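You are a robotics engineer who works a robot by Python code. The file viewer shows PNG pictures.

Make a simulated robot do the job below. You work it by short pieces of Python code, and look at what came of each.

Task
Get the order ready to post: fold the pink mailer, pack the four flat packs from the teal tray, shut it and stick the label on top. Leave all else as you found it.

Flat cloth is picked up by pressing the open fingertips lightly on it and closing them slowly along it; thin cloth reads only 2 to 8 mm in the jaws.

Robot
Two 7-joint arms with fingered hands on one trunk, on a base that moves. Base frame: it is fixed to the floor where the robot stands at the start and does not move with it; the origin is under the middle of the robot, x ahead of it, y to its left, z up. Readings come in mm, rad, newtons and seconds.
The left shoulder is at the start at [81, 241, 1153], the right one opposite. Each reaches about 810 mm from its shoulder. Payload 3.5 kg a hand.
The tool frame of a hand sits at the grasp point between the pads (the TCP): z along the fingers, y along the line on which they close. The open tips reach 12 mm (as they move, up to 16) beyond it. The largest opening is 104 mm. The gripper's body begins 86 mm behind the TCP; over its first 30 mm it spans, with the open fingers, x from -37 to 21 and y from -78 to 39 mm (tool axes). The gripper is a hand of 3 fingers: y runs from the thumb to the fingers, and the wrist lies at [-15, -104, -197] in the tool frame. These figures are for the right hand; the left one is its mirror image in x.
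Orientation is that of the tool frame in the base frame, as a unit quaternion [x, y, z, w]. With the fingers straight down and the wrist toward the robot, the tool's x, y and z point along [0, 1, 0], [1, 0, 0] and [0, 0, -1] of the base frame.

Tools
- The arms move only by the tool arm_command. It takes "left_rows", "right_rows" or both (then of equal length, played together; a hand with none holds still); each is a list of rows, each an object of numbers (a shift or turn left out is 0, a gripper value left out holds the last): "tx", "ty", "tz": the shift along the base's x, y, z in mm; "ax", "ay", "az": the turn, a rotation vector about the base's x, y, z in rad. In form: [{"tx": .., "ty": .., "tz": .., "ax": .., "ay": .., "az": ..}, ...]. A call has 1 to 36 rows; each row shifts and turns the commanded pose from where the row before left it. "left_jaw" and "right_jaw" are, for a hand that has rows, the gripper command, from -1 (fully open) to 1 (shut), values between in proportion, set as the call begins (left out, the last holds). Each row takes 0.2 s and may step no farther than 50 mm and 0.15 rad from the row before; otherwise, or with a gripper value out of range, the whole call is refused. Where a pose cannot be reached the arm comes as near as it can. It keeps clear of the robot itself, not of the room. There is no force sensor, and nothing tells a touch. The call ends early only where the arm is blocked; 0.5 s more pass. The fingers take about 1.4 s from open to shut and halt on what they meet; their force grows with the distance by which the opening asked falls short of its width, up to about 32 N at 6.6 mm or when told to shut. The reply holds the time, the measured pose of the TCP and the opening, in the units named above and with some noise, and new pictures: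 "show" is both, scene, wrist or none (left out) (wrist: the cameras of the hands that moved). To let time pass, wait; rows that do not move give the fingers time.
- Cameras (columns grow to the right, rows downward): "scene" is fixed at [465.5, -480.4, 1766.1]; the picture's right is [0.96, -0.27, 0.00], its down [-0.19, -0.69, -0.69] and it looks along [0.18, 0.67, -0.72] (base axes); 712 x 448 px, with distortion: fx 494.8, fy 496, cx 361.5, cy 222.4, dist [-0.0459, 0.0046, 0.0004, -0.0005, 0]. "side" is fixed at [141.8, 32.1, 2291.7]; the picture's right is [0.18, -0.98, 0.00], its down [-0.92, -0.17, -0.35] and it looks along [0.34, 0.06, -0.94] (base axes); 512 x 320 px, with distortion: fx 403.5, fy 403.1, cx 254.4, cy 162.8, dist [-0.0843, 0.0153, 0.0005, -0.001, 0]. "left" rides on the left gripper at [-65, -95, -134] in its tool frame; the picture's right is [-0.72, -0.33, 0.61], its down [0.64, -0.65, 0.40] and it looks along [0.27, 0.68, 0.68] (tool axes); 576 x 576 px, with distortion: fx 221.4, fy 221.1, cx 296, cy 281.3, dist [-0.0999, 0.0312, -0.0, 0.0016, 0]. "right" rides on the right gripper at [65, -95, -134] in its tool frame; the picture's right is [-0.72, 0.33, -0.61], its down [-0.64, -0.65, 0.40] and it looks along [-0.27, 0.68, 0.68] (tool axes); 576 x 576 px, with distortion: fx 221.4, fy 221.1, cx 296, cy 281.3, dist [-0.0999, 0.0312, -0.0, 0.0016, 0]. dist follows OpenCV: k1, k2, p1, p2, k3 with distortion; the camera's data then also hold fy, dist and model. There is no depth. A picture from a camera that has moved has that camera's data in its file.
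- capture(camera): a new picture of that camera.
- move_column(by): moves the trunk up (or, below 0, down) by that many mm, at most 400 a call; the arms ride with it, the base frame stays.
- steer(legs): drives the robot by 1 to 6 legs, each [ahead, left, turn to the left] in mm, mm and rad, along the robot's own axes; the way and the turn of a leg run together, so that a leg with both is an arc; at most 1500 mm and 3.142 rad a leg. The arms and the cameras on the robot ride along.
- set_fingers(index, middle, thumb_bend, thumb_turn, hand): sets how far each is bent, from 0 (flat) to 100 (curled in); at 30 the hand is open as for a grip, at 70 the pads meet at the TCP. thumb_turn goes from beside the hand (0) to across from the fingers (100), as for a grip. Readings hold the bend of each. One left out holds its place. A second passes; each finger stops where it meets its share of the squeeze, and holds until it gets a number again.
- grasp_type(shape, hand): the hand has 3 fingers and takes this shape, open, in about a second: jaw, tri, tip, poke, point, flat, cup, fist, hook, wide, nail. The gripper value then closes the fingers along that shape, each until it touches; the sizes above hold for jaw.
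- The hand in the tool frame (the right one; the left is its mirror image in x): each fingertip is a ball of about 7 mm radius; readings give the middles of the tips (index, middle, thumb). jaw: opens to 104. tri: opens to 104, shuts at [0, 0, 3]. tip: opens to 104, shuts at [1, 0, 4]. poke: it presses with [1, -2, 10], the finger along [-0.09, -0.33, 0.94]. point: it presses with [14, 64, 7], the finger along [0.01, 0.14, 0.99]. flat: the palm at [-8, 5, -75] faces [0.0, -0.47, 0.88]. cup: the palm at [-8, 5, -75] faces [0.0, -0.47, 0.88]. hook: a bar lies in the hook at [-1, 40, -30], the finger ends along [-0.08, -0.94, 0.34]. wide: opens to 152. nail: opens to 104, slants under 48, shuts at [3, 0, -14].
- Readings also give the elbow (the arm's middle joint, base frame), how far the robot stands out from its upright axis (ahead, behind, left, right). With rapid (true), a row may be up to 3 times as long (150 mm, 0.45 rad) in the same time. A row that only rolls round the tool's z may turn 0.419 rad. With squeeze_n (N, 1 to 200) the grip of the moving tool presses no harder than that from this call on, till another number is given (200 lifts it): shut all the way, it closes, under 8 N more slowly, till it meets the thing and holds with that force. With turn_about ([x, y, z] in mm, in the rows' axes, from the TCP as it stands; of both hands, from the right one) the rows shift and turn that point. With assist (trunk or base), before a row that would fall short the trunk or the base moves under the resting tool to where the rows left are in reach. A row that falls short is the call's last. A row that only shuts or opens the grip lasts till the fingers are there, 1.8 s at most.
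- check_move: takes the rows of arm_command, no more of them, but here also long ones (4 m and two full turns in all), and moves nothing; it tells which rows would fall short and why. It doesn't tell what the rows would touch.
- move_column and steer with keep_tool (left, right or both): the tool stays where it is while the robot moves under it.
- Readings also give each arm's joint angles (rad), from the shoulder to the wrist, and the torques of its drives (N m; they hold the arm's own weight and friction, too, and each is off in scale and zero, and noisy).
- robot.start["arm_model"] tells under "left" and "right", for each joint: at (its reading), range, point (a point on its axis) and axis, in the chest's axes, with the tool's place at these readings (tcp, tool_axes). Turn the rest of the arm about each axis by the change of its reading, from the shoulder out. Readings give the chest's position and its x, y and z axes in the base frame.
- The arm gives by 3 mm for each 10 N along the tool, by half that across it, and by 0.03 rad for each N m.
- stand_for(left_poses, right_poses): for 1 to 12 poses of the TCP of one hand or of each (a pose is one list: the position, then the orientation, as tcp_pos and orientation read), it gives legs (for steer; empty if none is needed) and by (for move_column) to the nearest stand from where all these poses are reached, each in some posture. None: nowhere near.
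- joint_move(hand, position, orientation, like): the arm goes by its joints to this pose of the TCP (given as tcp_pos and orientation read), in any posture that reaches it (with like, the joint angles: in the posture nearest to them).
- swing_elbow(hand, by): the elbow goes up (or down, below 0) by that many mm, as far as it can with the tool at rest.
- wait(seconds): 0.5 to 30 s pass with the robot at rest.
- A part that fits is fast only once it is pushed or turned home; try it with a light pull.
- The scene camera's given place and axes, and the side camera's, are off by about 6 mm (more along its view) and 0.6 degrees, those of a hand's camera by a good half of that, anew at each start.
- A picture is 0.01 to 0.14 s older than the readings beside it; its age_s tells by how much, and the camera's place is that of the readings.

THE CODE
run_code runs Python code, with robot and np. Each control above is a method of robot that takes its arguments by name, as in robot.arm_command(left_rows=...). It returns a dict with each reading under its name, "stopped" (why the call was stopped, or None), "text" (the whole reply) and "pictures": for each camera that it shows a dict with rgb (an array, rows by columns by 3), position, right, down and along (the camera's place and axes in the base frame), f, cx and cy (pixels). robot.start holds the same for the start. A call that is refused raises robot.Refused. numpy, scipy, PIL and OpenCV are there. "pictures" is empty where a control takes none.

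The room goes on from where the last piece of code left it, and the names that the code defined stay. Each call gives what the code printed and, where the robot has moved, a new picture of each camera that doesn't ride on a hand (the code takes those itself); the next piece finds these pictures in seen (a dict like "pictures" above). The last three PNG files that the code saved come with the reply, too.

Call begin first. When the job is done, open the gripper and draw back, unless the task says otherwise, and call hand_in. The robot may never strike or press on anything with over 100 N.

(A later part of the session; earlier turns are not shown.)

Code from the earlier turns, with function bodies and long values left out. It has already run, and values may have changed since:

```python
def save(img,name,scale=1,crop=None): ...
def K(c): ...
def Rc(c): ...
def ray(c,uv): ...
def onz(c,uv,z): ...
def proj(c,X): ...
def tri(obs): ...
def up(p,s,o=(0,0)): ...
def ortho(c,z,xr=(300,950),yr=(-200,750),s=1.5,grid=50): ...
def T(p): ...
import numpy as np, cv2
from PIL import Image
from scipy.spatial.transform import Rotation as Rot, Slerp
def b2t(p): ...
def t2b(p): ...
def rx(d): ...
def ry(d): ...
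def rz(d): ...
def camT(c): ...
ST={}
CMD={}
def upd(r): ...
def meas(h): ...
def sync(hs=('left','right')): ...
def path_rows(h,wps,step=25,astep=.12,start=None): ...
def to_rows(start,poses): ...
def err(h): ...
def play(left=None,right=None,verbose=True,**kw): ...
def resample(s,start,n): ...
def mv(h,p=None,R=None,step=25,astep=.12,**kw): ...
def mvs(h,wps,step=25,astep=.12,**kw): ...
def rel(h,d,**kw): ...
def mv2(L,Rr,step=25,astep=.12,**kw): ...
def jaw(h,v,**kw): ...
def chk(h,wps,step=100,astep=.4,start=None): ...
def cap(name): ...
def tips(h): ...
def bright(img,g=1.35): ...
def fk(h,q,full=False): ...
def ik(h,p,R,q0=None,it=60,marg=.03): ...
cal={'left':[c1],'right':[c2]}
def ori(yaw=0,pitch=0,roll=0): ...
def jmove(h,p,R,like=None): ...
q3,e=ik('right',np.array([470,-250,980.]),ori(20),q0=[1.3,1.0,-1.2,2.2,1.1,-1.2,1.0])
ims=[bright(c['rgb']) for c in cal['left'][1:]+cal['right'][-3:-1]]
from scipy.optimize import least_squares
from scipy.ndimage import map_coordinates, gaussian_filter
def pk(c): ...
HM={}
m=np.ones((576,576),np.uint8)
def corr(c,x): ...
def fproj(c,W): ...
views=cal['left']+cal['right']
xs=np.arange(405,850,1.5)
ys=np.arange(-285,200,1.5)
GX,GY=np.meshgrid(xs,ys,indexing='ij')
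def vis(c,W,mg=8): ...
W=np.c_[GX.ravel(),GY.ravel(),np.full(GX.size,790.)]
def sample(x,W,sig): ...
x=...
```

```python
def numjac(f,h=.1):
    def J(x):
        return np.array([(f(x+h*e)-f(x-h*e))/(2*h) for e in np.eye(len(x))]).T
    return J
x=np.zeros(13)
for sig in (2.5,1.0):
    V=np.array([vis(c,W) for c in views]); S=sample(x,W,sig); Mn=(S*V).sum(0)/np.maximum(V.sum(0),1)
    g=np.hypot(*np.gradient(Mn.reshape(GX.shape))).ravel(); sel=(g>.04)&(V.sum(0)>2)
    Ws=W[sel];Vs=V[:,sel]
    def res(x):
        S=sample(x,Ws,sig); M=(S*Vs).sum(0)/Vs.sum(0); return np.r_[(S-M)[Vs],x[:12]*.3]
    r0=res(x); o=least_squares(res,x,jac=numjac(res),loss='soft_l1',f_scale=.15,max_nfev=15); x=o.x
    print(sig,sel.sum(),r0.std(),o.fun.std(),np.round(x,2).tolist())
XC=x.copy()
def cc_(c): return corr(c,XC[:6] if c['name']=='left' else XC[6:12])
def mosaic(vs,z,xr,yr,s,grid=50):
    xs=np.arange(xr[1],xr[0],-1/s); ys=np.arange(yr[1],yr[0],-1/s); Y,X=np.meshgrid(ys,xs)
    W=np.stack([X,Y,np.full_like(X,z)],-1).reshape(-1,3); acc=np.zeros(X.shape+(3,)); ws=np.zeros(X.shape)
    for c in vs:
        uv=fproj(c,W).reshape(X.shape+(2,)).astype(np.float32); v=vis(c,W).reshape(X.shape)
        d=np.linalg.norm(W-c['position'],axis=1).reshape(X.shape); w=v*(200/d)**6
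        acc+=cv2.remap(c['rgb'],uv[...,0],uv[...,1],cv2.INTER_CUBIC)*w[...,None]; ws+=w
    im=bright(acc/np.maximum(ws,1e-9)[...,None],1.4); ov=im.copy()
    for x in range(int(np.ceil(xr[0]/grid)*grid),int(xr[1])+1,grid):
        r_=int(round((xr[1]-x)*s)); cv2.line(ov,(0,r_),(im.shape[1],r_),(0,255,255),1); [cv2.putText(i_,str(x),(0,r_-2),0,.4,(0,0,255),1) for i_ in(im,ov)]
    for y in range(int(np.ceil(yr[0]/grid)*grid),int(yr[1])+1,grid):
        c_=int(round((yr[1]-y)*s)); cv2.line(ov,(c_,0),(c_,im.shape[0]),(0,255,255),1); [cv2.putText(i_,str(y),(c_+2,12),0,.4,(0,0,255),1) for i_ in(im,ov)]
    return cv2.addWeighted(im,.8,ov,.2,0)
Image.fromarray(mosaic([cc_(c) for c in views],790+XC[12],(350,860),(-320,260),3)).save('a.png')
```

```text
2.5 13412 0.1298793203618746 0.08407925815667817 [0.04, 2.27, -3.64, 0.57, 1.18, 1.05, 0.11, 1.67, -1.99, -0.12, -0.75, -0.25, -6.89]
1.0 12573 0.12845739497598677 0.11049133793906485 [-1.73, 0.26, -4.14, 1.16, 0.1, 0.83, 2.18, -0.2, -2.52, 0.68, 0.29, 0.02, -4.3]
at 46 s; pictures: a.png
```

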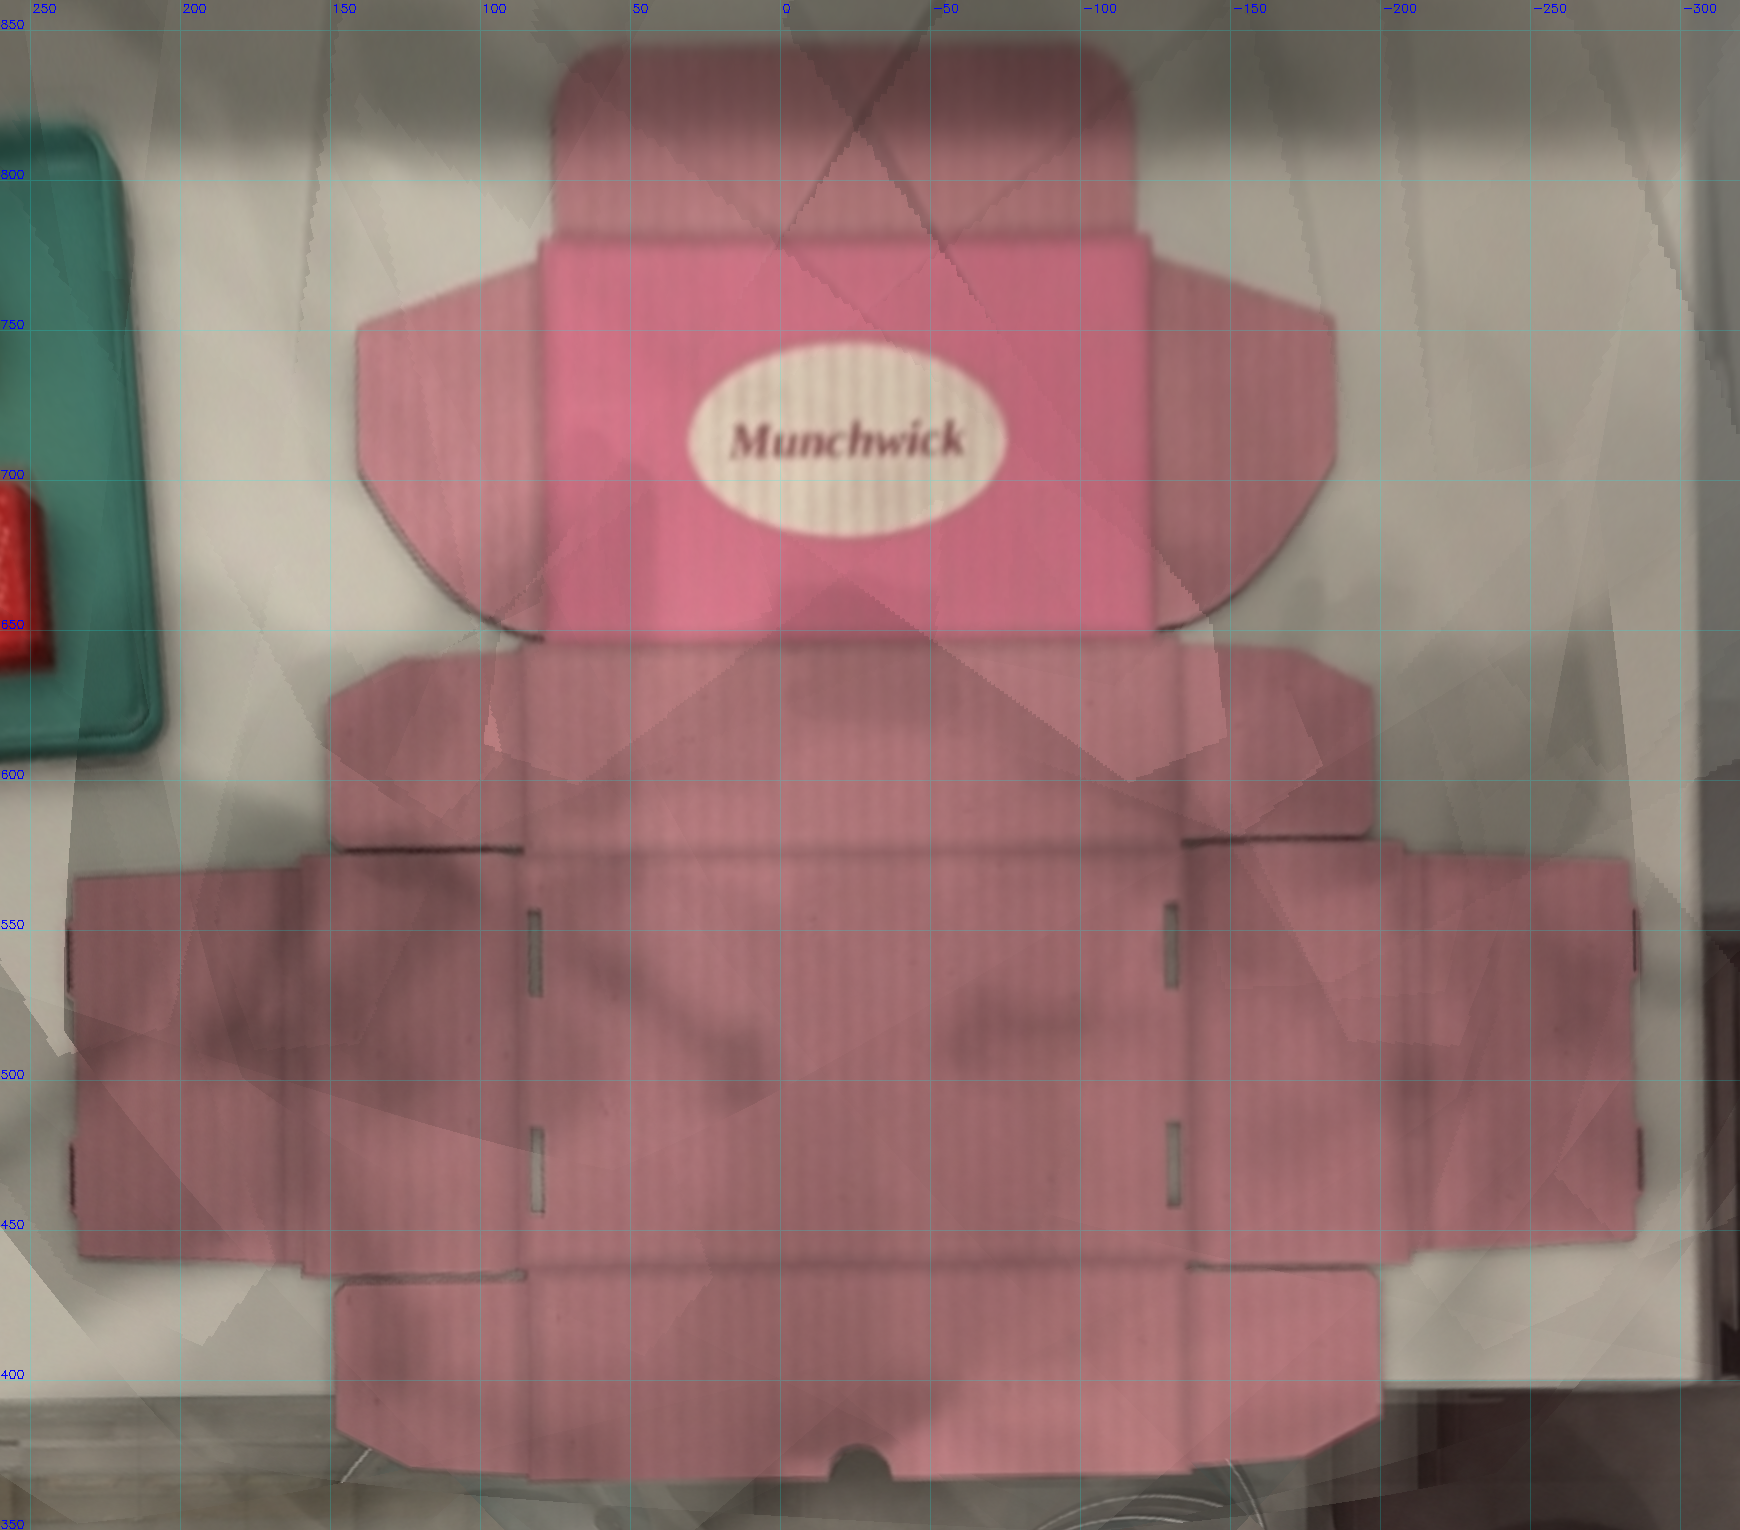

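```python
_cap=cap
def cap(name):
    c=_cap(name)
    if name in('left','right'):
        c2=cc_(c); c2['raw']=c; return c2
    return c
mv('left',(560,100,930),ori(-90,0),jaw=1)
mv('left',(560,100,930),ori(-90,42))
mv('right',(490,-100,930),ori(0))
mv('right',(490,0,900),ori(0))
def handview(c,h,s=3,yr=(-170,130),zr=(-230,40)):
    p,R=meas(h)
    a=np.arange(yr[0],yr[1],1/s); b=np.arange(zr[0],zr[1],1/s); A,B=np.meshgrid(a,b)
    Wp=p+A.reshape(-1,1)*R[:,1]+B.reshape(-1,1)*R[:,2]
    uv=fproj(c,Wp).reshape(A.shape+(2,)).astype(np.float32)
    im=bright(cv2.remap(c['rgb'],uv[...,0],uv[...,1],cv2.INTER_CUBIC),1.7); ov=im.copy()
    for v in range(-220,140,20):
        if yr[0]<=v<yr[1]: cv2.line(ov,(int((v-yr[0])*s),0),(int((v-yr[0])*s),2000),(0,255,255),1); [cv2.putText(i_,str(v),(int((v-yr[0])*s)+1,10),0,.35,(255,255,0),1) for i_ in (im,ov)]
        if zr[0]<=v<zr[1]: cv2.line(ov,(0,int((v-zr[0])*s)),(2000,int((v-zr[0])*s)),(0,255,255),1); [cv2.putText(i_,str(v),(0,int((v-zr[0])*s)-1),0,.35,(255,255,0),1) for i_ in (im,ov)]
    im=cv2.addWeighted(im,.8,ov,.2,0)
    for t in ST[h+'_fingertips']: cv2.circle(im,(int((t[1]-yr[0])*s),int((t[2]-zr[0])*s)),int(7*s),(255,0,0),1)
    return im
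c=cap('left'); save(bright(c['rgb']),'l.png',1.6); Image.fromarray(handview(c,'right')).save('a.png')
```

```text
left [561.  102.  930.3] err [1.  2.  0.3] [-0.1 -0.4 -0.2] open 62.3 q [ 1.35  0.46 -0.97  1.31  1.6  -1.43 -0.87]
left [560.2  99.1 929.7] err [ 0.2 -0.9 -0.3] [-0.1 -0.2  0.2] open 0.3 q [ 1.01  0.48 -0.61  1.13  2.09 -1.33 -1.38]
right [ 489.6 -100.7  929.8] err [-0.4 -0.7 -0.2] [ 0.   0.2 -0.1] open 103.6 q [ 1.38  0.59 -1.27  2.14  0.72 -1.71  1.36]
right [489.2  -0.5 899.4] err [-0.8 -0.5 -0.6] [-0.   0.3  0. ] open 103.6 q [ 1.36  0.26 -1.37  1.91  0.6  -1.75  1.45]
at 54 s; pictures: scene, side, l.png, a.png
```

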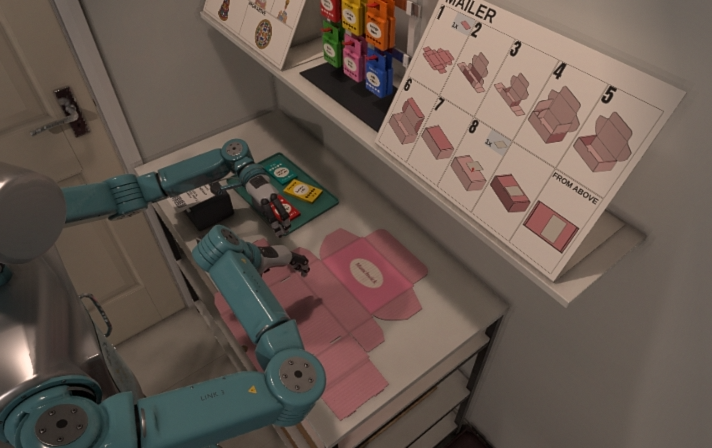

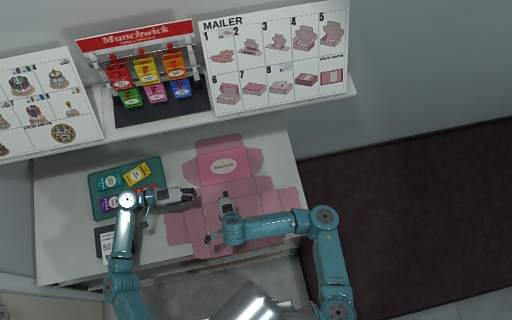

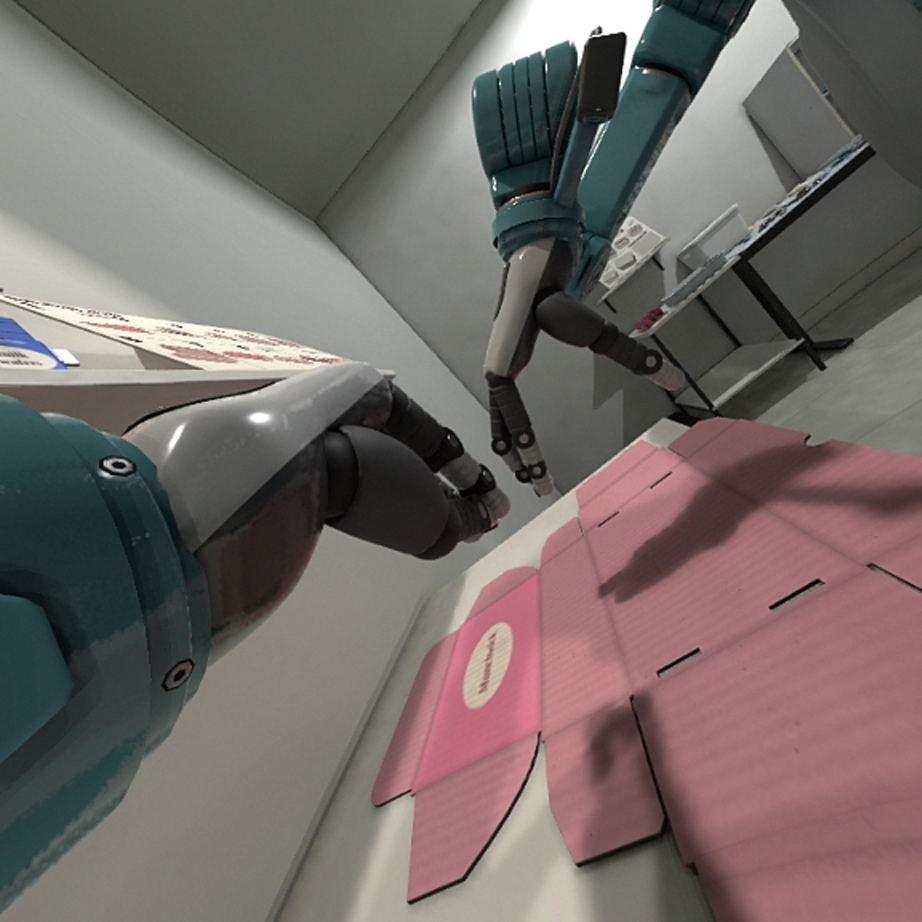

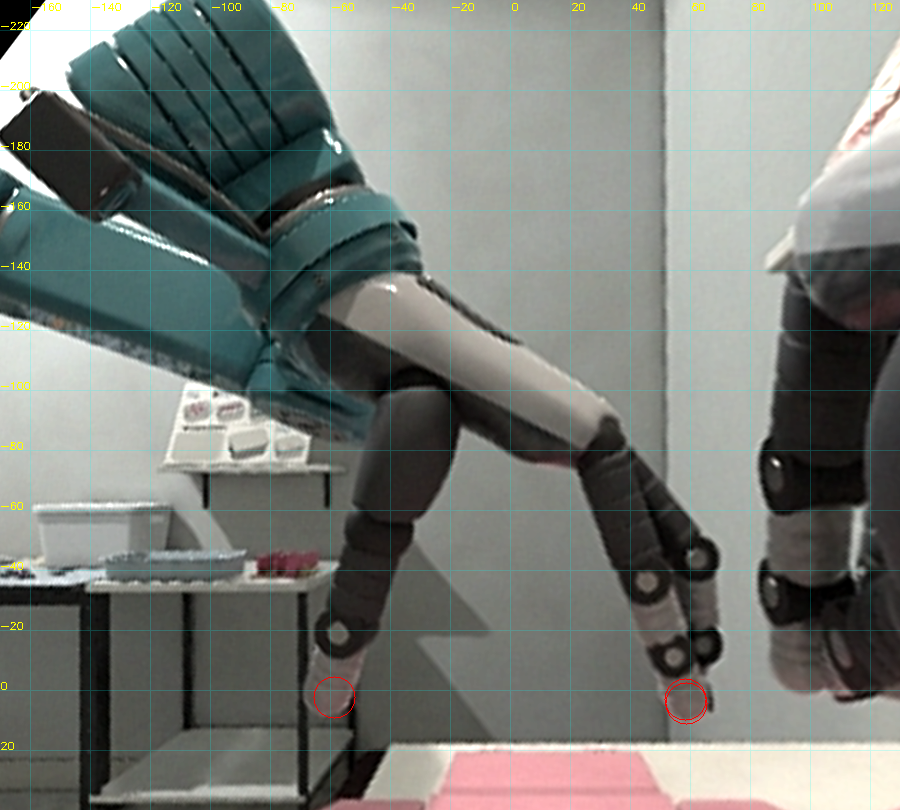

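```python
def shape(h,s): return upd(robot.grasp_type(shape=s,hand=h))
def fingers(h,**k): return upd(robot.set_fingers(hand=h,**k))
mv('left',(575,100,915),ori(-90,42))
ims=[]
def snap(t):
    c=cap('left'); im=handview(c,'right',2.5,(-100,125),(-135,25)); cv2.putText(im,t,(200,35),0,.7,(255,0,0),2); ims.append(im); print(t,ST['right_fingertips'],ST['right_bend'],ST['right_opening'])
jaw('right',.4,verbose=False); snap('jaw .4')
jaw('right',1,verbose=False); snap('jaw 1')
shape('right','nail'); snap('nail open')
jaw('right',.4,verbose=False); snap('nail .4')
jaw('right',1,verbose=False); snap('nail 1')
for s in ('poke','point','flat','hook','wide','cup'):
    shape('right',s); snap(s)
shape('right','tip'); jaw('right',1,verbose=False); snap('tip 1')
Image.fromarray(np.vstack([np.hstack(ims[i:i+3]) for i in range(0,12,3)])).save('a.png')
```

```text
left [575.5 101.7 914.1] err [ 0.5  1.7 -0.9] [ 0.  -0.3  0.2] open 0.0 q [ 1.05  0.42 -0.62  0.98  2.08 -1.38 -1.46]
jaw .4 [[6.0, 22.3, 3.9], [-11.8, 21.9, 3.6], [0.4, -21.2, 2.7]] [58.0, 59.0, 59.0, 100.0] 28.8
jaw 1 [[6.1, 3.8, 3.9], [-10.3, 3.4, 3.1], [0.2, -4.4, 3.4]] [71.0, 71.0, 70.0, 100.0] 0.0
nail open [[1.4, 55.1, 2.9], [-8.5, -3.8, -46.7], [-0.4, -51.1, 3.9]] [33.0, 93.0, 32.0, 97.0] 93.8
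nail .4 [[2.2, 21.9, -14.3], [-8.5, -3.8, -46.7], [2.3, -24.0, -14.1]] [70.0, 93.0, 50.0, 100.0] 30.8
nail 1 [[3.8, 5.0, -12.9], [-8.5, -3.8, -46.7], [2.1, -7.5, -14.1]] [76.0, 93.0, 51.0, 100.0] 0.0
poke [[1.3, 7.2, 5.1], [-9.8, -3.3, -44.0], [11.3, 1.9, -39.8]] [67.0, 91.0, 100.0, 94.0] 0.0
point [[13.1, 61.1, 2.0], [-10.2, -7.2, -51.6], [18.2, 32.6, -26.9]] [27.0, 96.0, 99.0, 60.0] 0.0
flat [[11.5, 93.7, -22.4], [-10.8, 98.7, -12.1], [43.0, 56.0, -47.4]] [2.0, 6.0, 33.0, 12.0] 96.1
hook [[7.9, 36.2, -15.3], [-11.6, 38.8, -10.2], [46.7, 50.3, -41.5]] [55.0, 50.0, 73.0, 12.0] 39.8
wide [[6.2, 82.0, -14.0], [-10.8, 80.1, -12.2], [7.9, -76.9, -8.8]] [15.0, 18.0, 0.0, 79.0] 127.1
cup [[19.0, 99.4, -28.1], [-9.0, 109.5, -23.6], [58.5, 34.8, -33.5]] [0.0, 0.0, 33.0, 31.0] 58.1
tip 1 [[2.4, 3.8, 3.5], [-9.4, -4.2, -47.1], [0.9, -6.3, 3.1]] [70.0, 93.0, 70.0, 100.0] 0.0
at 76 s; pictures: scene, side, a.png
```

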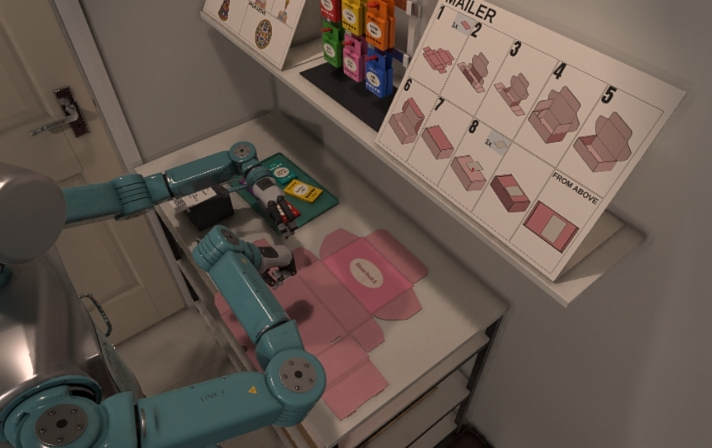

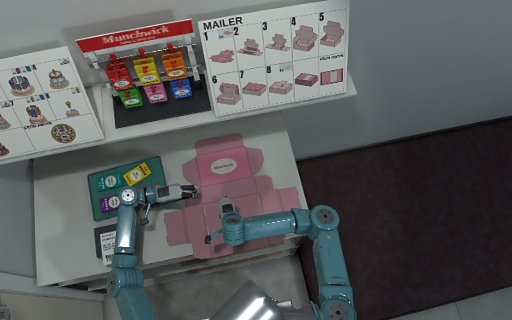

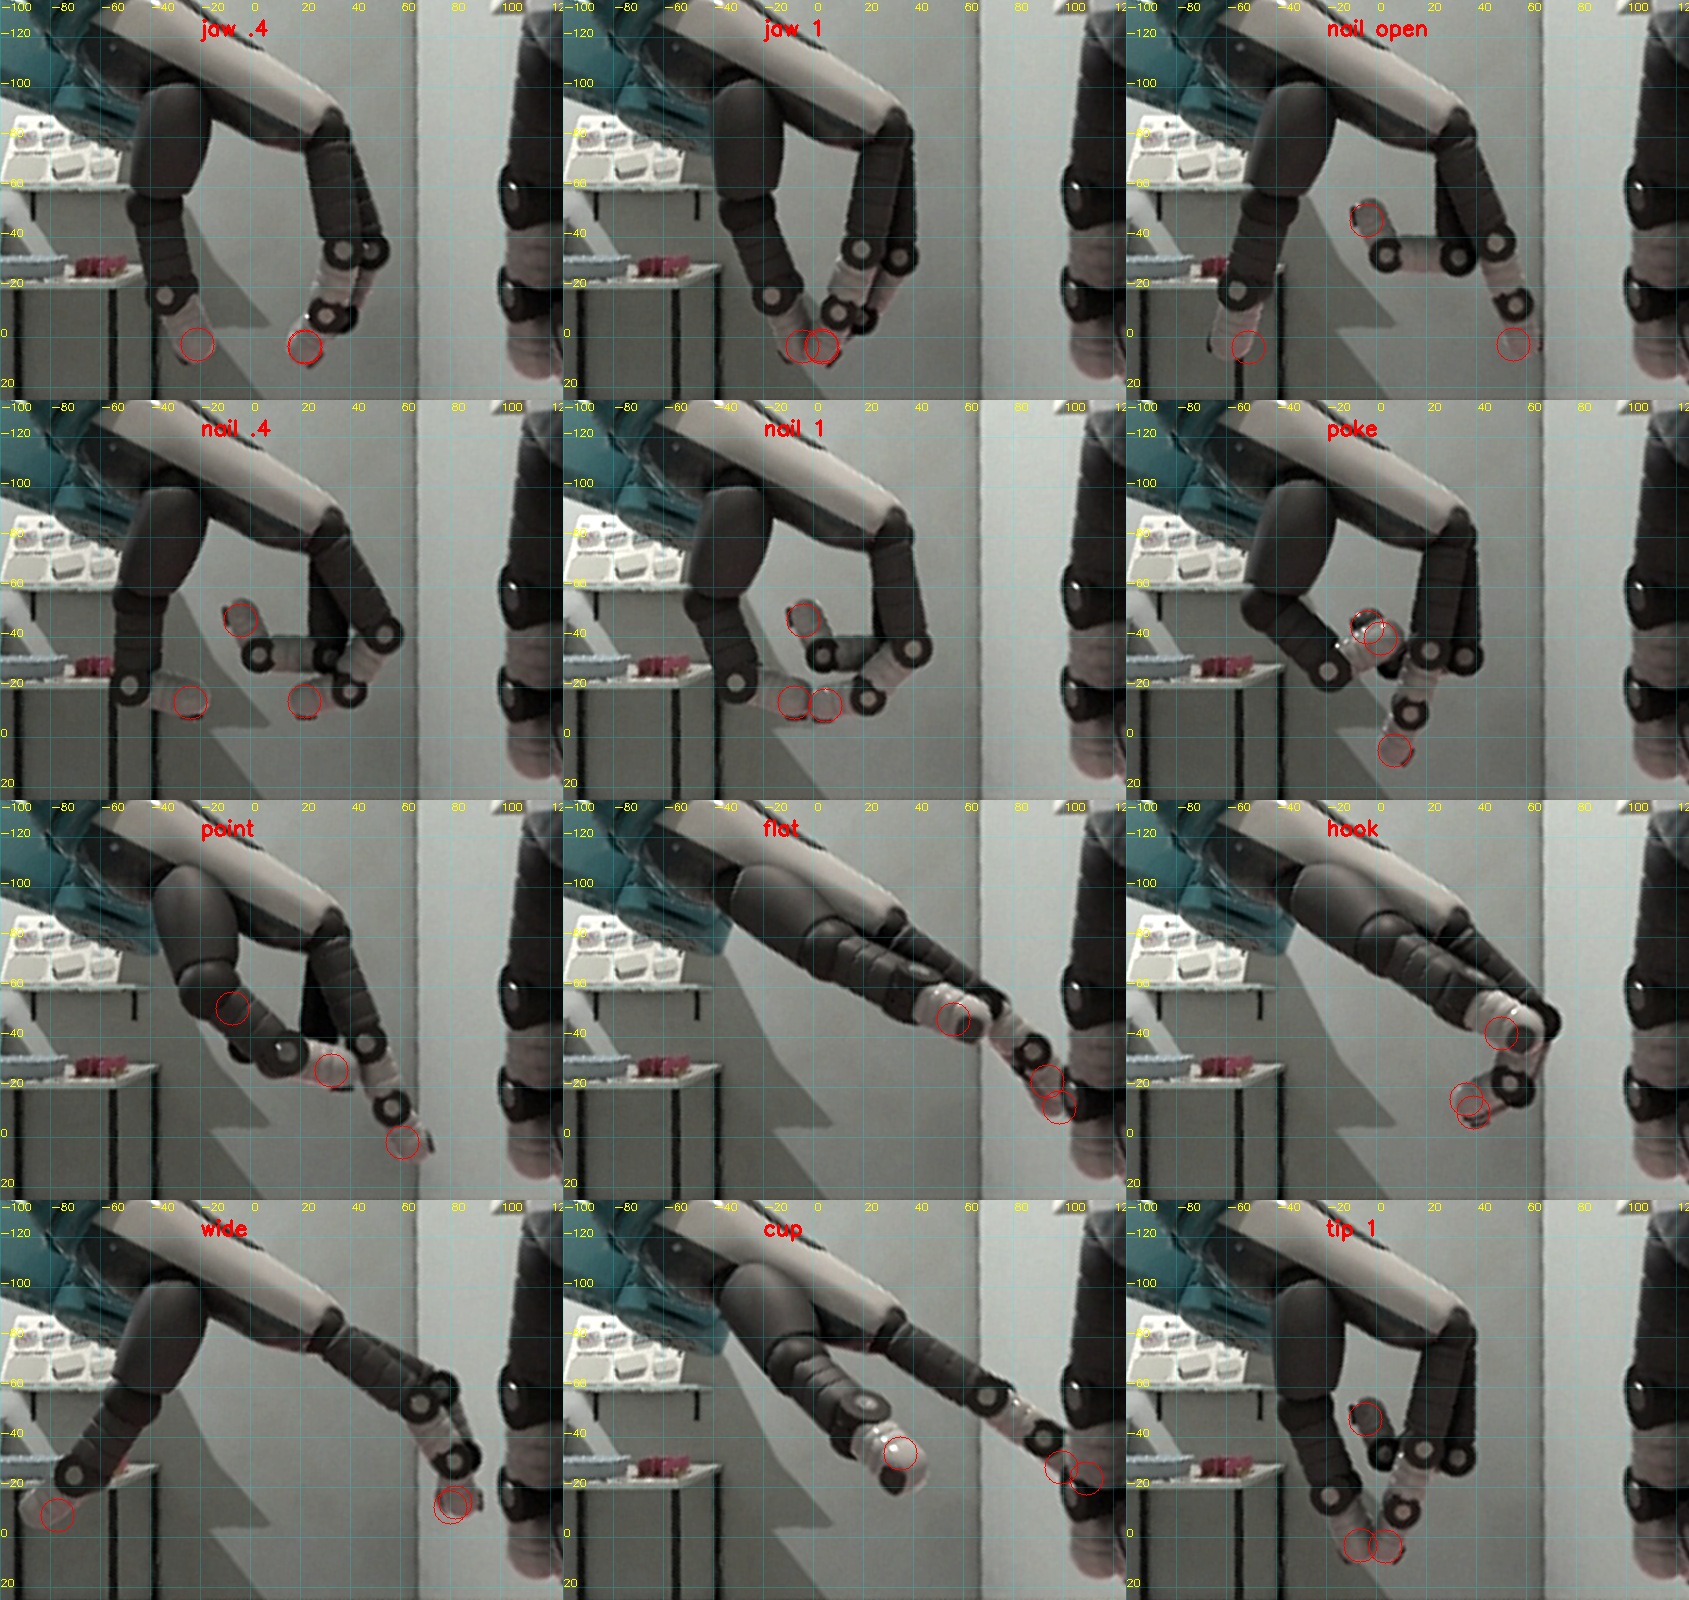

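```python
shape('right','jaw'); jaw('right',.4,verbose=False)
mv('left',(575,130,915),ori(-90,42))
mv('right',(510,-24,830),ori(0)); mv('right',(510,-24,806),step=8)
def wrench(h,tau):
    P_,Rt,pts,axs=fk(h,ST[h+'_joint angles'],True); J=np.r_[np.cross(axs,P_-pts).T/1000,axs.T]
    return np.linalg.lstsq(J[:3].T,tau,rcond=None)[0]
t0=np.array(ST['right_joint torques'])
for i in range(16):
    rel('right',(0,0,-1),verbose=False)
    tp=tips('right'); e=err('right')
    print(round(CMD['right'][0][2],1),e[0],e[1],tp[:,2]-7,np.array(ST['right_fingertips'])[:,2],wrench('right',np.array(ST['right_joint torques'])-t0))
    if e[0][2]>3: break
```

```text
left [575.3 130.  914.4] err [ 0.3 -0.  -0.6] [-0.1 -0.2  0.2] open 0.0 q [ 1.06  0.46 -0.59  0.95  2.1  -1.44 -1.48]
right [510.4 -24.7 828.2] err [ 0.4 -0.7 -1.8] [-0.   0.3  0. ] open 31.7 q [ 1.26  0.34 -1.45  1.82  0.49 -1.55  1.43]
right [509.2 -24.1 804.9] err [-0.8 -0.1 -1.1] [0.  0.2 0. ] open 31.7 q [ 1.24  0.34 -1.49  1.78  0.45 -1.5   1.45]
805.0 [ 0.4  0.2 -0.9] [0.  0.2 0. ] [793.7 793.1 794.5] [3.3 3.9 2.7] [ 0.6  0.9 -1.1]
804.0 [-1.1 -0.2  0.4] [0.  0.2 0. ] [794.  793.4 794.8] [3.3 3.9 2.7] [ 0.4  0.8 -1. ]
803.0 [-1.4 -0.2 -0.5] [0.  0.2 0. ] [792.1 791.5 792.9] [3.3 3.9 2.7] [ 0.7  1.  -1.2]
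802.0 [-0.4  0.5 -0.3] [0.  0.2 0. ] [791.3 790.7 792.1] [3.3 3.9 2.7] [ 0.4  0.8 -1. ]
801.0 [-0.2  0.7 -1.3] [0.  0.2 0. ] [789.3 788.7 790.1] [3.3 3.9 2.7] [ 0.3  0.7 -0.9]
800.0 [-0.3  0.3 -0.7] [0.  0.2 0. ] [788.9 788.3 789.7] [3.3 3.9 2.7] [ 0.1  0.5 -0.9]
799.0 [ 0.   0.7 -1.3] [-0.   0.3  0. ] [787.3 786.7 788.1] [3.3 3.9 2.7] [ 0.3  0.8 -1. ]
798.0 [-0.2 -0.4 -1.2] [-0.   0.3  0. ] [786.4 785.8 787.2] [3.3 3.9 2.7] [ 0.4  0.8 -1.1]
797.0 [-0.3  0.1 -1.1] [-0.   0.3  0. ] [785.5 784.9 786.3] [3.3 3.9 2.7] [ 0.3  0.8 -0.9]
796.0 [ 0.8  0.6 -1.2] [0.  0.2 0. ] [784.4 783.8 785.2] [3.3 3.9 2.7] [-0.3  0.3 -0.8]
795.0 [ 0.8  0.6 -0.2] [0.  0.2 0. ] [784.4 783.8 785.2] [3.3 3.9 2.7] [-1.  -0.4  0.2]
794.0 [1.1 0.7 0.6] [-0. -0.  0.] [784.3 783.3 784.9] [3.3 4.3 2.7] [ 0.7  1.6 -5. ]
793.0 [1.  0.8 2.1] [ 0.1 -0.1  0. ] [784.8 783.8 785.4] [3.3 4.3 2.7] [ 0.1  2.1 -6.9]
792.0 [1.  1.1 2.8] [0.1 0.1 0. ] [784.2 783.5 784.7] [3.6 4.3 3.1] [ 1.1  2.2 -8.6]
791.0 [1.1 1.1 3.7] [ 0.2 -0.   0. ] [784.1 784.  784.6] [3.6 3.7 3.1] [-1.2 -0.5 -7. ]
at 89 s; pictures: scene, side
```

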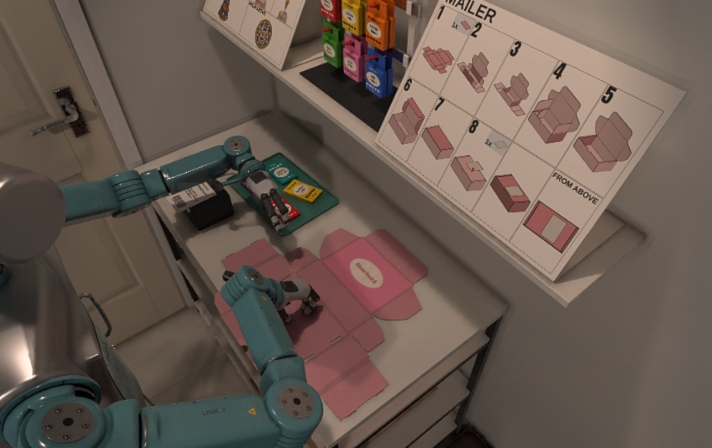

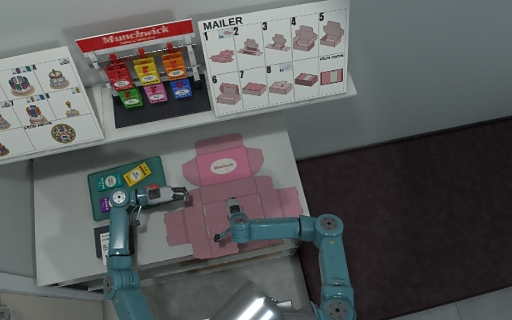

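```python
mv('right',(510,-24,850))
Z0=783.7
x=XC.copy(); x[12]=Z0-790
def res(x):
    S=sample(x,Ws,1.0); M=(S*Vs).sum(0)/Vs.sum(0); return np.r_[(S-M)[Vs],x[:12]*.3,(x[12]-(Z0-790))*30]
o=least_squares(res,x,jac=numjac(res),loss='linear',max_nfev=15); XC=o.x; print(np.round(XC,2).tolist(),o.fun.std())
M=mosaic([cc_(c) for c in views],Z0,(350,860),(-320,260),3,grid=5000)
open('box.py','w').write(r'''
# box frame: origin centre of floor (top face), x to the back, y to the left
A_,B_,H_=69.5,110.0,70.5
def hinge(o,ax,deg):
    M=np.eye(4); M[:3,:3]=Rot.from_rotvec(np.array(ax,float)*np.radians(deg)).as_matrix(); o=np.array(o,float); M[:3,3]=o-M[:3,:3]@o; return M
def mir(P,s): return [(x,y*s) for x,y in P]
PAN={}  # name: parent, hinge point, axis, outline (flat coords)
PAN['base']=(None,None,None,[(-69.5,-111),(69.5,-111),(69.5,111),(-69.5,111)])
PAN['F']=('base',(-69.5,0,0),(0,1,0),[(-69.5,-110),(-140.5,-110),(-140.5,-10),(-130,0),(-140.5,10),(-140.5,110),(-69.5,110)])
PAN['B']=('base',(69.5,0,0),(0,-1,0),[(69.5,-110),(140,-110),(140,110),(69.5,110)])
PAN['lid']=('B',(140,0,0),(0,-1,0),[(140,-102),(275,-102),(275,102),(140,102)])
PAN['tuck']=('lid',(275,0,0),(0,-1,0),[(275,-97.5),(318,-97.5),(333,-91),(339,-77),(339,77),(333,91),(318,97.5),(275,97.5)])
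for n,s in(('L',1),('R',-1)):
    PAN['o'+n]=('base',(0,111*s,0),(s,0,0),mir([(-70,111),(70,111),(70,184),(-70,184)],s))
    PAN['s'+n]=('o'+n,(0,184*s,0),(s,0,0),mir([(-66,184),(66,184),(66,190),(-66,190)],s))
    PAN['i'+n]=('s'+n,(0,190*s,0),(s,0,0),mir([(-66,190),(66,190),(63.5,260),(50,260),(48,263),(25,263),(23,260),(-23,260),(-25,263),(-48,263),(-50,260),(-63.5,260)],s))
    PAN['eF'+n]=('F',(0,109.5*s,0),(s,0,0),mir([(-72,109.5),(-72,170),(-76,174.5),(-122,174.5),(-135,149),(-138,109.5)],s))
    PAN['eB'+n]=('B',(0,109.5*s,0),(s,0,0),mir([(72,109.5),(72,170),(76,174.5),(122,174.5),(135,149),(138,109.5)],s))
    PAN['d'+n]=('lid',(0,101*s,0),(s,0,0),mir([(142,101),(147,118),(162,138),(198,163.5),(247,163.5),(267,101)],s))
def panel_T(bx):
    Tm={}
    B=np.eye(4); B[:3,:3]=rz(bx['yaw'])@ry(bx.get('pitch',0))@rx(bx.get('roll',0)); B[:3,3]=(bx['x'],bx['y'],bx.get('z',Z0))
    for n,(par,o,ax,_) in PAN.items(): Tm[n]=B if par is None else Tm[par]@hinge(o,ax,bx.get(n,0))
    return Tm
def bpt(bx,n,p):
    p=np.atleast_2d(np.array(p,float)); 
    if p.shape[1]==2: p=np.c_[p,np.zeros(len(p))]
    M=panel_T(bx)[n]; r=p@M[:3,:3].T+M[:3,3]; return r if len(r)>1 else r[0]
def wire(bx,only=None):
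    out=[]
    for n,v in PAN.items():
        if only is None or n in only: out.append((n,bpt(bx,n,v[3])))
    for sy in(1,-1):
        for sx in(1,-1): out.append(('slot',bpt(bx,'base',[(22*sx,104*sy),(50.5*sx,104*sy),(50.5*sx,108.5*sy),(22*sx,108.5*sy)])))
    return out
def dens(P,n=8):
    Q=np.roll(P,-1,0); return np.concatenate([a+(b-a)*np.linspace(0,1,n,endpoint=False)[:,None] for a,b in zip(P,Q)])
def overlay(c,bx=None,s=2,crop=None,g=1.4,only=None,pts=None):
    im=bright(c['rgb'],g); x0,y0=0,0
    if crop is not None: x0,y0,x1,y1=crop; im=im[y0:y1,x0:x1]
    im=cv2.resize(np.ascontiguousarray(im),None,fx=s,fy=s,interpolation=cv2.INTER_CUBIC); ov=im.copy()
    if bx is not None:
      for n,Pn in wire(bx,only):
        D=dens(Pn); uv=fproj(c,D); C=(D-c['position'])@Rc(c).T; ok=(C[:,2]>5)&(np.hypot(C[:,0],C[:,1])<2.4*C[:,2])
        uv=((uv-(x0,y0)+.5)*s-.5)
        for i in range(len(uv)):
            j=(i+1)%len(uv)
            if ok[i] and ok[j]: cv2.line(ov,tuple((uv[i]*16).astype(int)),tuple((uv[j]*16).astype(int)),(0,255,0) if n in('base','slot') else (0,255,255),1,cv2.LINE_AA,4)
    if pts is not None:
        for u in (fproj(c,np.atleast_2d(pts))-(x0,y0)+.5)*s-.5: cv2.circle(ov,(int(u[0]),int(u[1])),3,(255,255,0),1)
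    return cv2.addWeighted(im,.45,ov,.55,0)
def png(im,name): Image.fromarray(im).save(name)
def fitbox(bx,free,obs):
    # obs: (cam,uv,panel,flatpoint)
    def f(x):
        b=dict(bx); b.update(zip(free,x)); return np.concatenate([fproj(c,bpt(b,n,p)[None])[0]-uv for c,uv,n,p in obs])
    o=least_squares(f,[bx.get(k,Z0 if k=='z' else 0) for k in free]); b=dict(bx); b.update(zip(free,[round(float(v),2) for v in o.x])); print({k:b[k] for k in free},'res',o.fun.reshape(-1,2).round(1).tolist()); return b
''')
exec(open('box.py').read())
BX=dict(x=507.5,y=-24.3,yaw=.65)
ov=M.copy()
for n,Pn in wire(BX):
    cv2.polylines(ov,[(np.c_[(260-Pn[:,1])*3,(860-Pn[:,0])*3]*16).astype(np.int32)],True,(0,255,255),1,cv2.LINE_AA,4)
png(cv2.addWeighted(M,.6,ov,.4,0),'a.png')
```

```text
right [508.8 -23.1 850.4] err [-1.2  0.9  0.4] [0.  0.2 0. ] open 31.9 q [ 1.3   0.34 -1.43  1.85  0.53 -1.59  1.43]
[-0.47, 1.04, -2.55, 1.12, 0.05, 0.83, 1.02, 0.75, -0.94, 0.56, 0.37, 0.04, -6.28] 0.11120925689423966
at 90 s; pictures: scene, side, a.png
```

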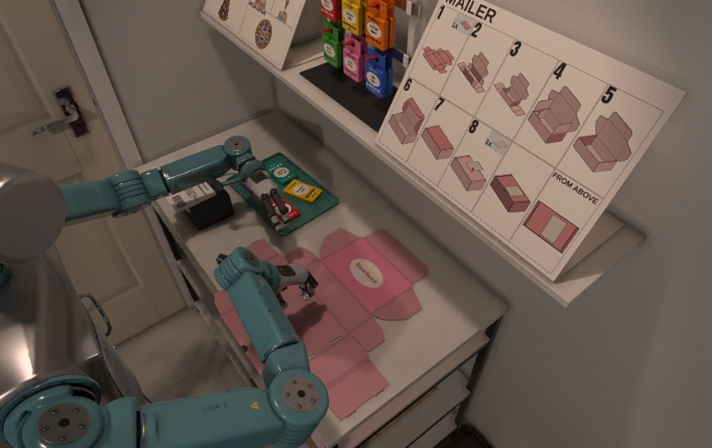

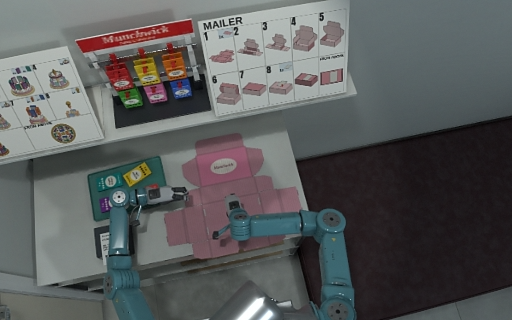

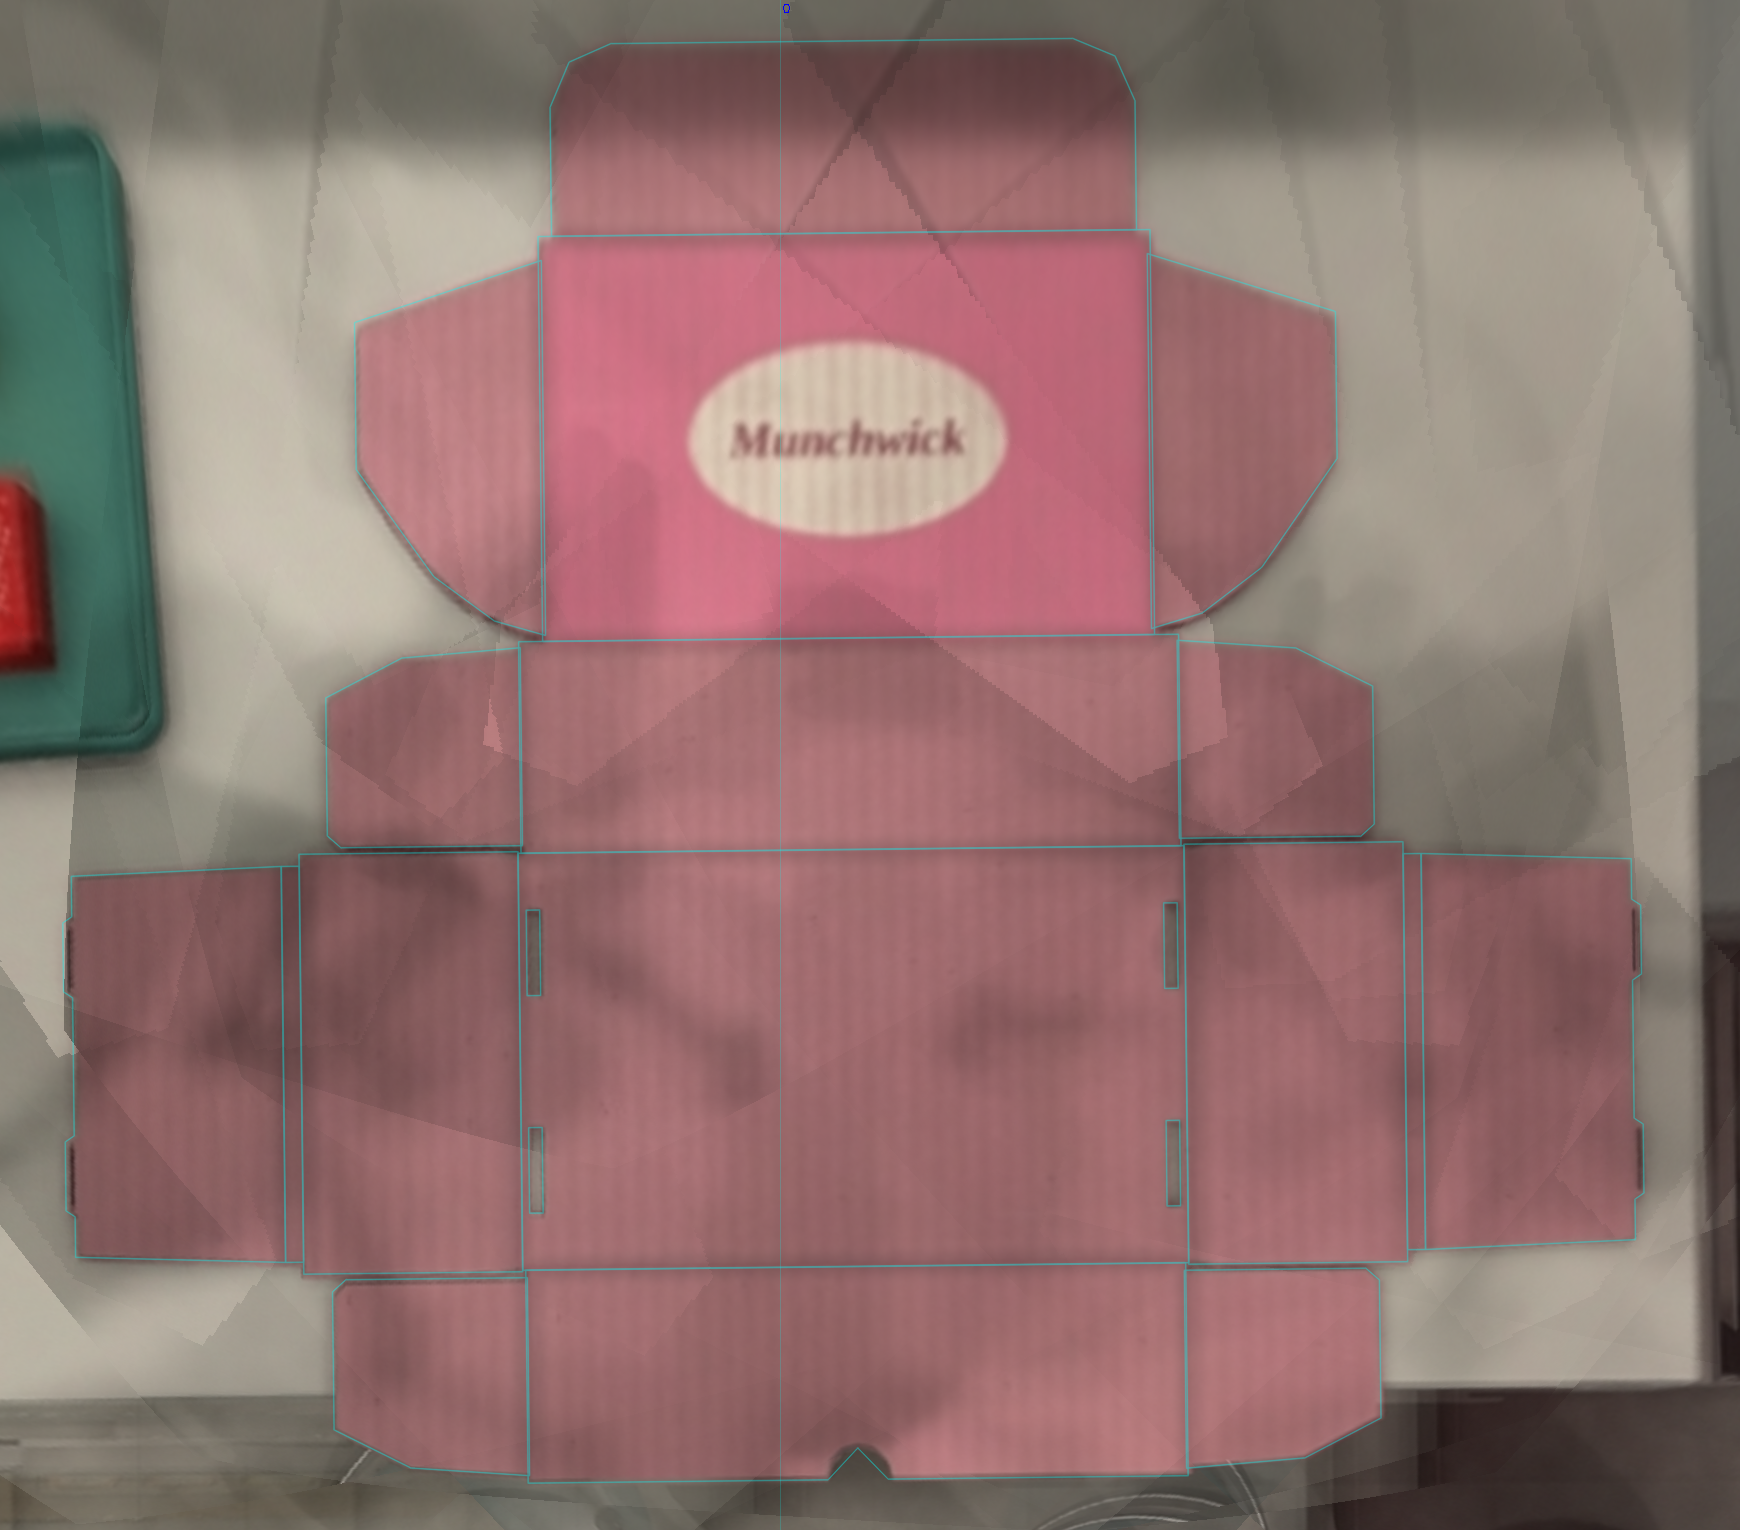

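```python
def tipoff(h,i): return np.array(ST[h+'_fingertips'][i],float)
def at(tip,R,off): return (np.array(tip,float)-R@off,R)
mv('right',(440,-100,860),ori(0,10))
mv('left',(545,30,860),ori(-85),jaw=.3)
mv('left',(540,28,803),step=12)
mv('left',(540,28,791.5),step=4)
print(tips('left'))
off=tipoff('right',2)
Rr=ori(0,30)
w=[at((350,-75,830),Rr,off),at((350,-75,770),Rr,off),at((379,-75,770),Rr,off)]
chk('right',w)
```

```text
right [440.6 -98.8 860.2] err [0.6 1.2 0.2] [ 0.1 -0.   0. ] open 31.9 q [ 1.22  0.63 -1.54  2.35  0.25 -1.72  1.58]
left [545.   32.2 859.2] err [ 0.   2.2 -0.8] [ 0.1 -0.4  0.1] open 34.2 q [ 1.25  0.35 -1.08  1.34  1.44 -1.22 -0.7 ]
left [540.1  27.9 802.9] err [ 0.1 -0.1 -0.1] [-0.1 -0.5 -0. ] open 34.2 q [ 1.15  0.33 -1.1   1.27  1.4  -1.14 -0.79]
left [540.8  28.5 794.3] err [0.8 0.5 2.8] [ 0.  -0.6 -0. ] open 34.3 q [ 1.16  0.33 -1.13  1.25  1.42 -1.1  -0.8 ]
[[537.    3.5 789.9]
 [554.7   3.8 789.9]
 [537.8  54.3 791.3]]
right right hand would fall short: row 1, 2 (row 1: the arm would meet the robot's body; short by 27.0 mm and 0.122 rad; another posture of the arm reaches the last pose; with assist the robot looks for a place from which the rows are in reach)
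right fingertips at the last pose, as now bent (base frame): [[415.0, 94.0, 793.0], [420.0, 78.0, 792.0], [379.0, 73.0, 770.0]]
at 96 s; pictures: scene, side
```

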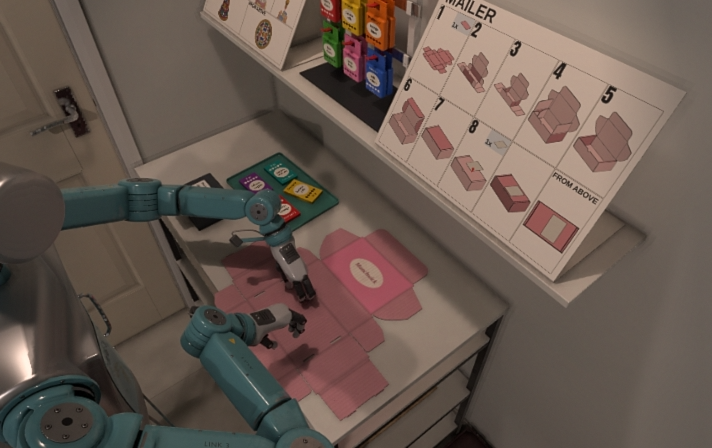

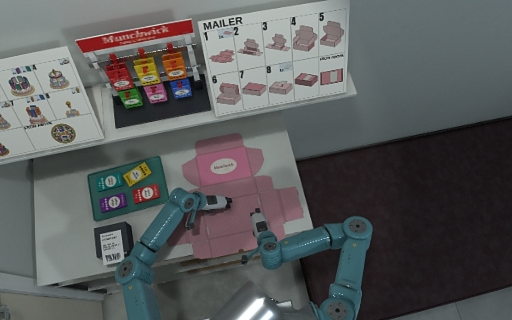

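```python
for yw in (20,30,40):
    Rr=ori(yw,33)
    w=[at((354,-85,830),Rr,off),at((354,-85,771),Rr,off),at((379,-80,771),Rr,off)]
    chk('right',w)
```

```text
right every row is in reach
right fingertips at the last pose, as now bent (base frame): [[406.0, 99.0, 796.0], [417.0, 86.0, 795.0], [380.0, 68.0, 771.0]]
right every row is in reach
right fingertips at the last pose, as now bent (base frame): [[400.0, 103.0, 796.0], [413.0, 92.0, 795.0], [380.0, 68.0, 771.0]]
right every row is in reach
right fingertips at the last pose, as now bent (base frame): [[394.0, 106.0, 796.0], [408.0, 97.0, 795.0], [380.0, 68.0, 771.0]]
at 96 s; pictures: scene, side
```

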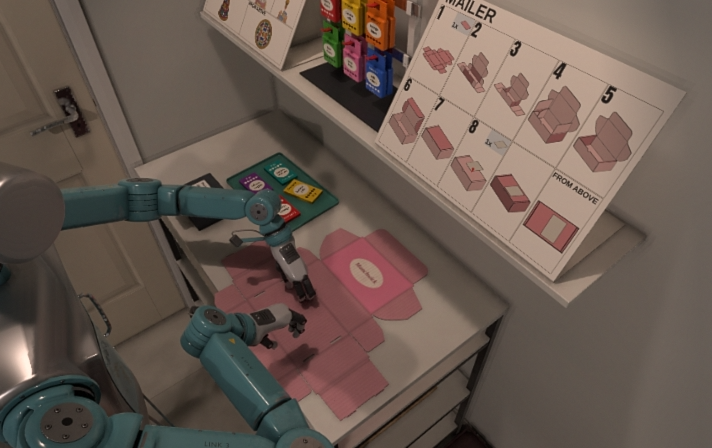

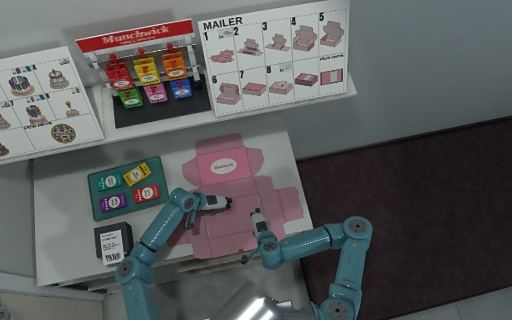

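```python
Rr=ori(25,33)
mvs('right',[at((354,-85,830),Rr,off)])
mvs('right',[at((354,-85,771),Rr,off),at((379,-80,771),Rr,off)],step=12)
t0=np.array(ST['right_joint torques'])
def Fpt(phi,r=59,y=-56,d=-9.5,bx=None): 
    b=dict(bx or BX); b['F']=phi; return bpt(b,'F',(-69.5-r,y,d))
for ph in (0,10,20,30,40):
    mvs('right',[at(Fpt(ph),Rr,off)],step=5,verbose=False); print(ph,err('right')[0],wrench('right',np.array(ST['right_joint torques'])-t0),ST['right_fingertips'][2])
cl=cap('left');cr=cap('right')
png(overlay(cl,dict(BX,F=40),1.8),'l.png');png(overlay(cr,dict(BX,F=40),1.8),'r.png')
```

```text
right [370.5 -76.  845.2] err [ 0.   1.  -0.9] [-0.2 -0.  -0.4] open 31.9 q [ 1.07  0.82 -1.95  2.48 -0.64 -1.37  1.6 ]
right [394.4 -71.4 786.1] err [-1.1  0.6 -1. ] [-0.1  0.1  0.2] open 32.5 q [ 1.02  0.77 -1.96  2.25 -0.71 -1.23  1.73]
0 [-1.6 -0.2 -0.6] [ 0.5  1.1 -0.2] [0.8, -24.4, 3.3]
10 [-0.  -0.1 -1.6] [-1.6  0.4  1.3] [-0.2, -23.0, 3.6]
20 [-0.9  0.3 -1.2] [-0.7  1.3  1.2] [-0.2, -23.0, 3.6]
30 [-0.7  1.  -0.7] [-0.5  1.3  2.5] [-0.6, -23.5, 3.2]
40 [ 0.1  1.1 -0.1] [1.3 1.8 2.4] [-0.6, -23.5, 3.2]
at 104 s; pictures: scene, side, l.png, r.png
```

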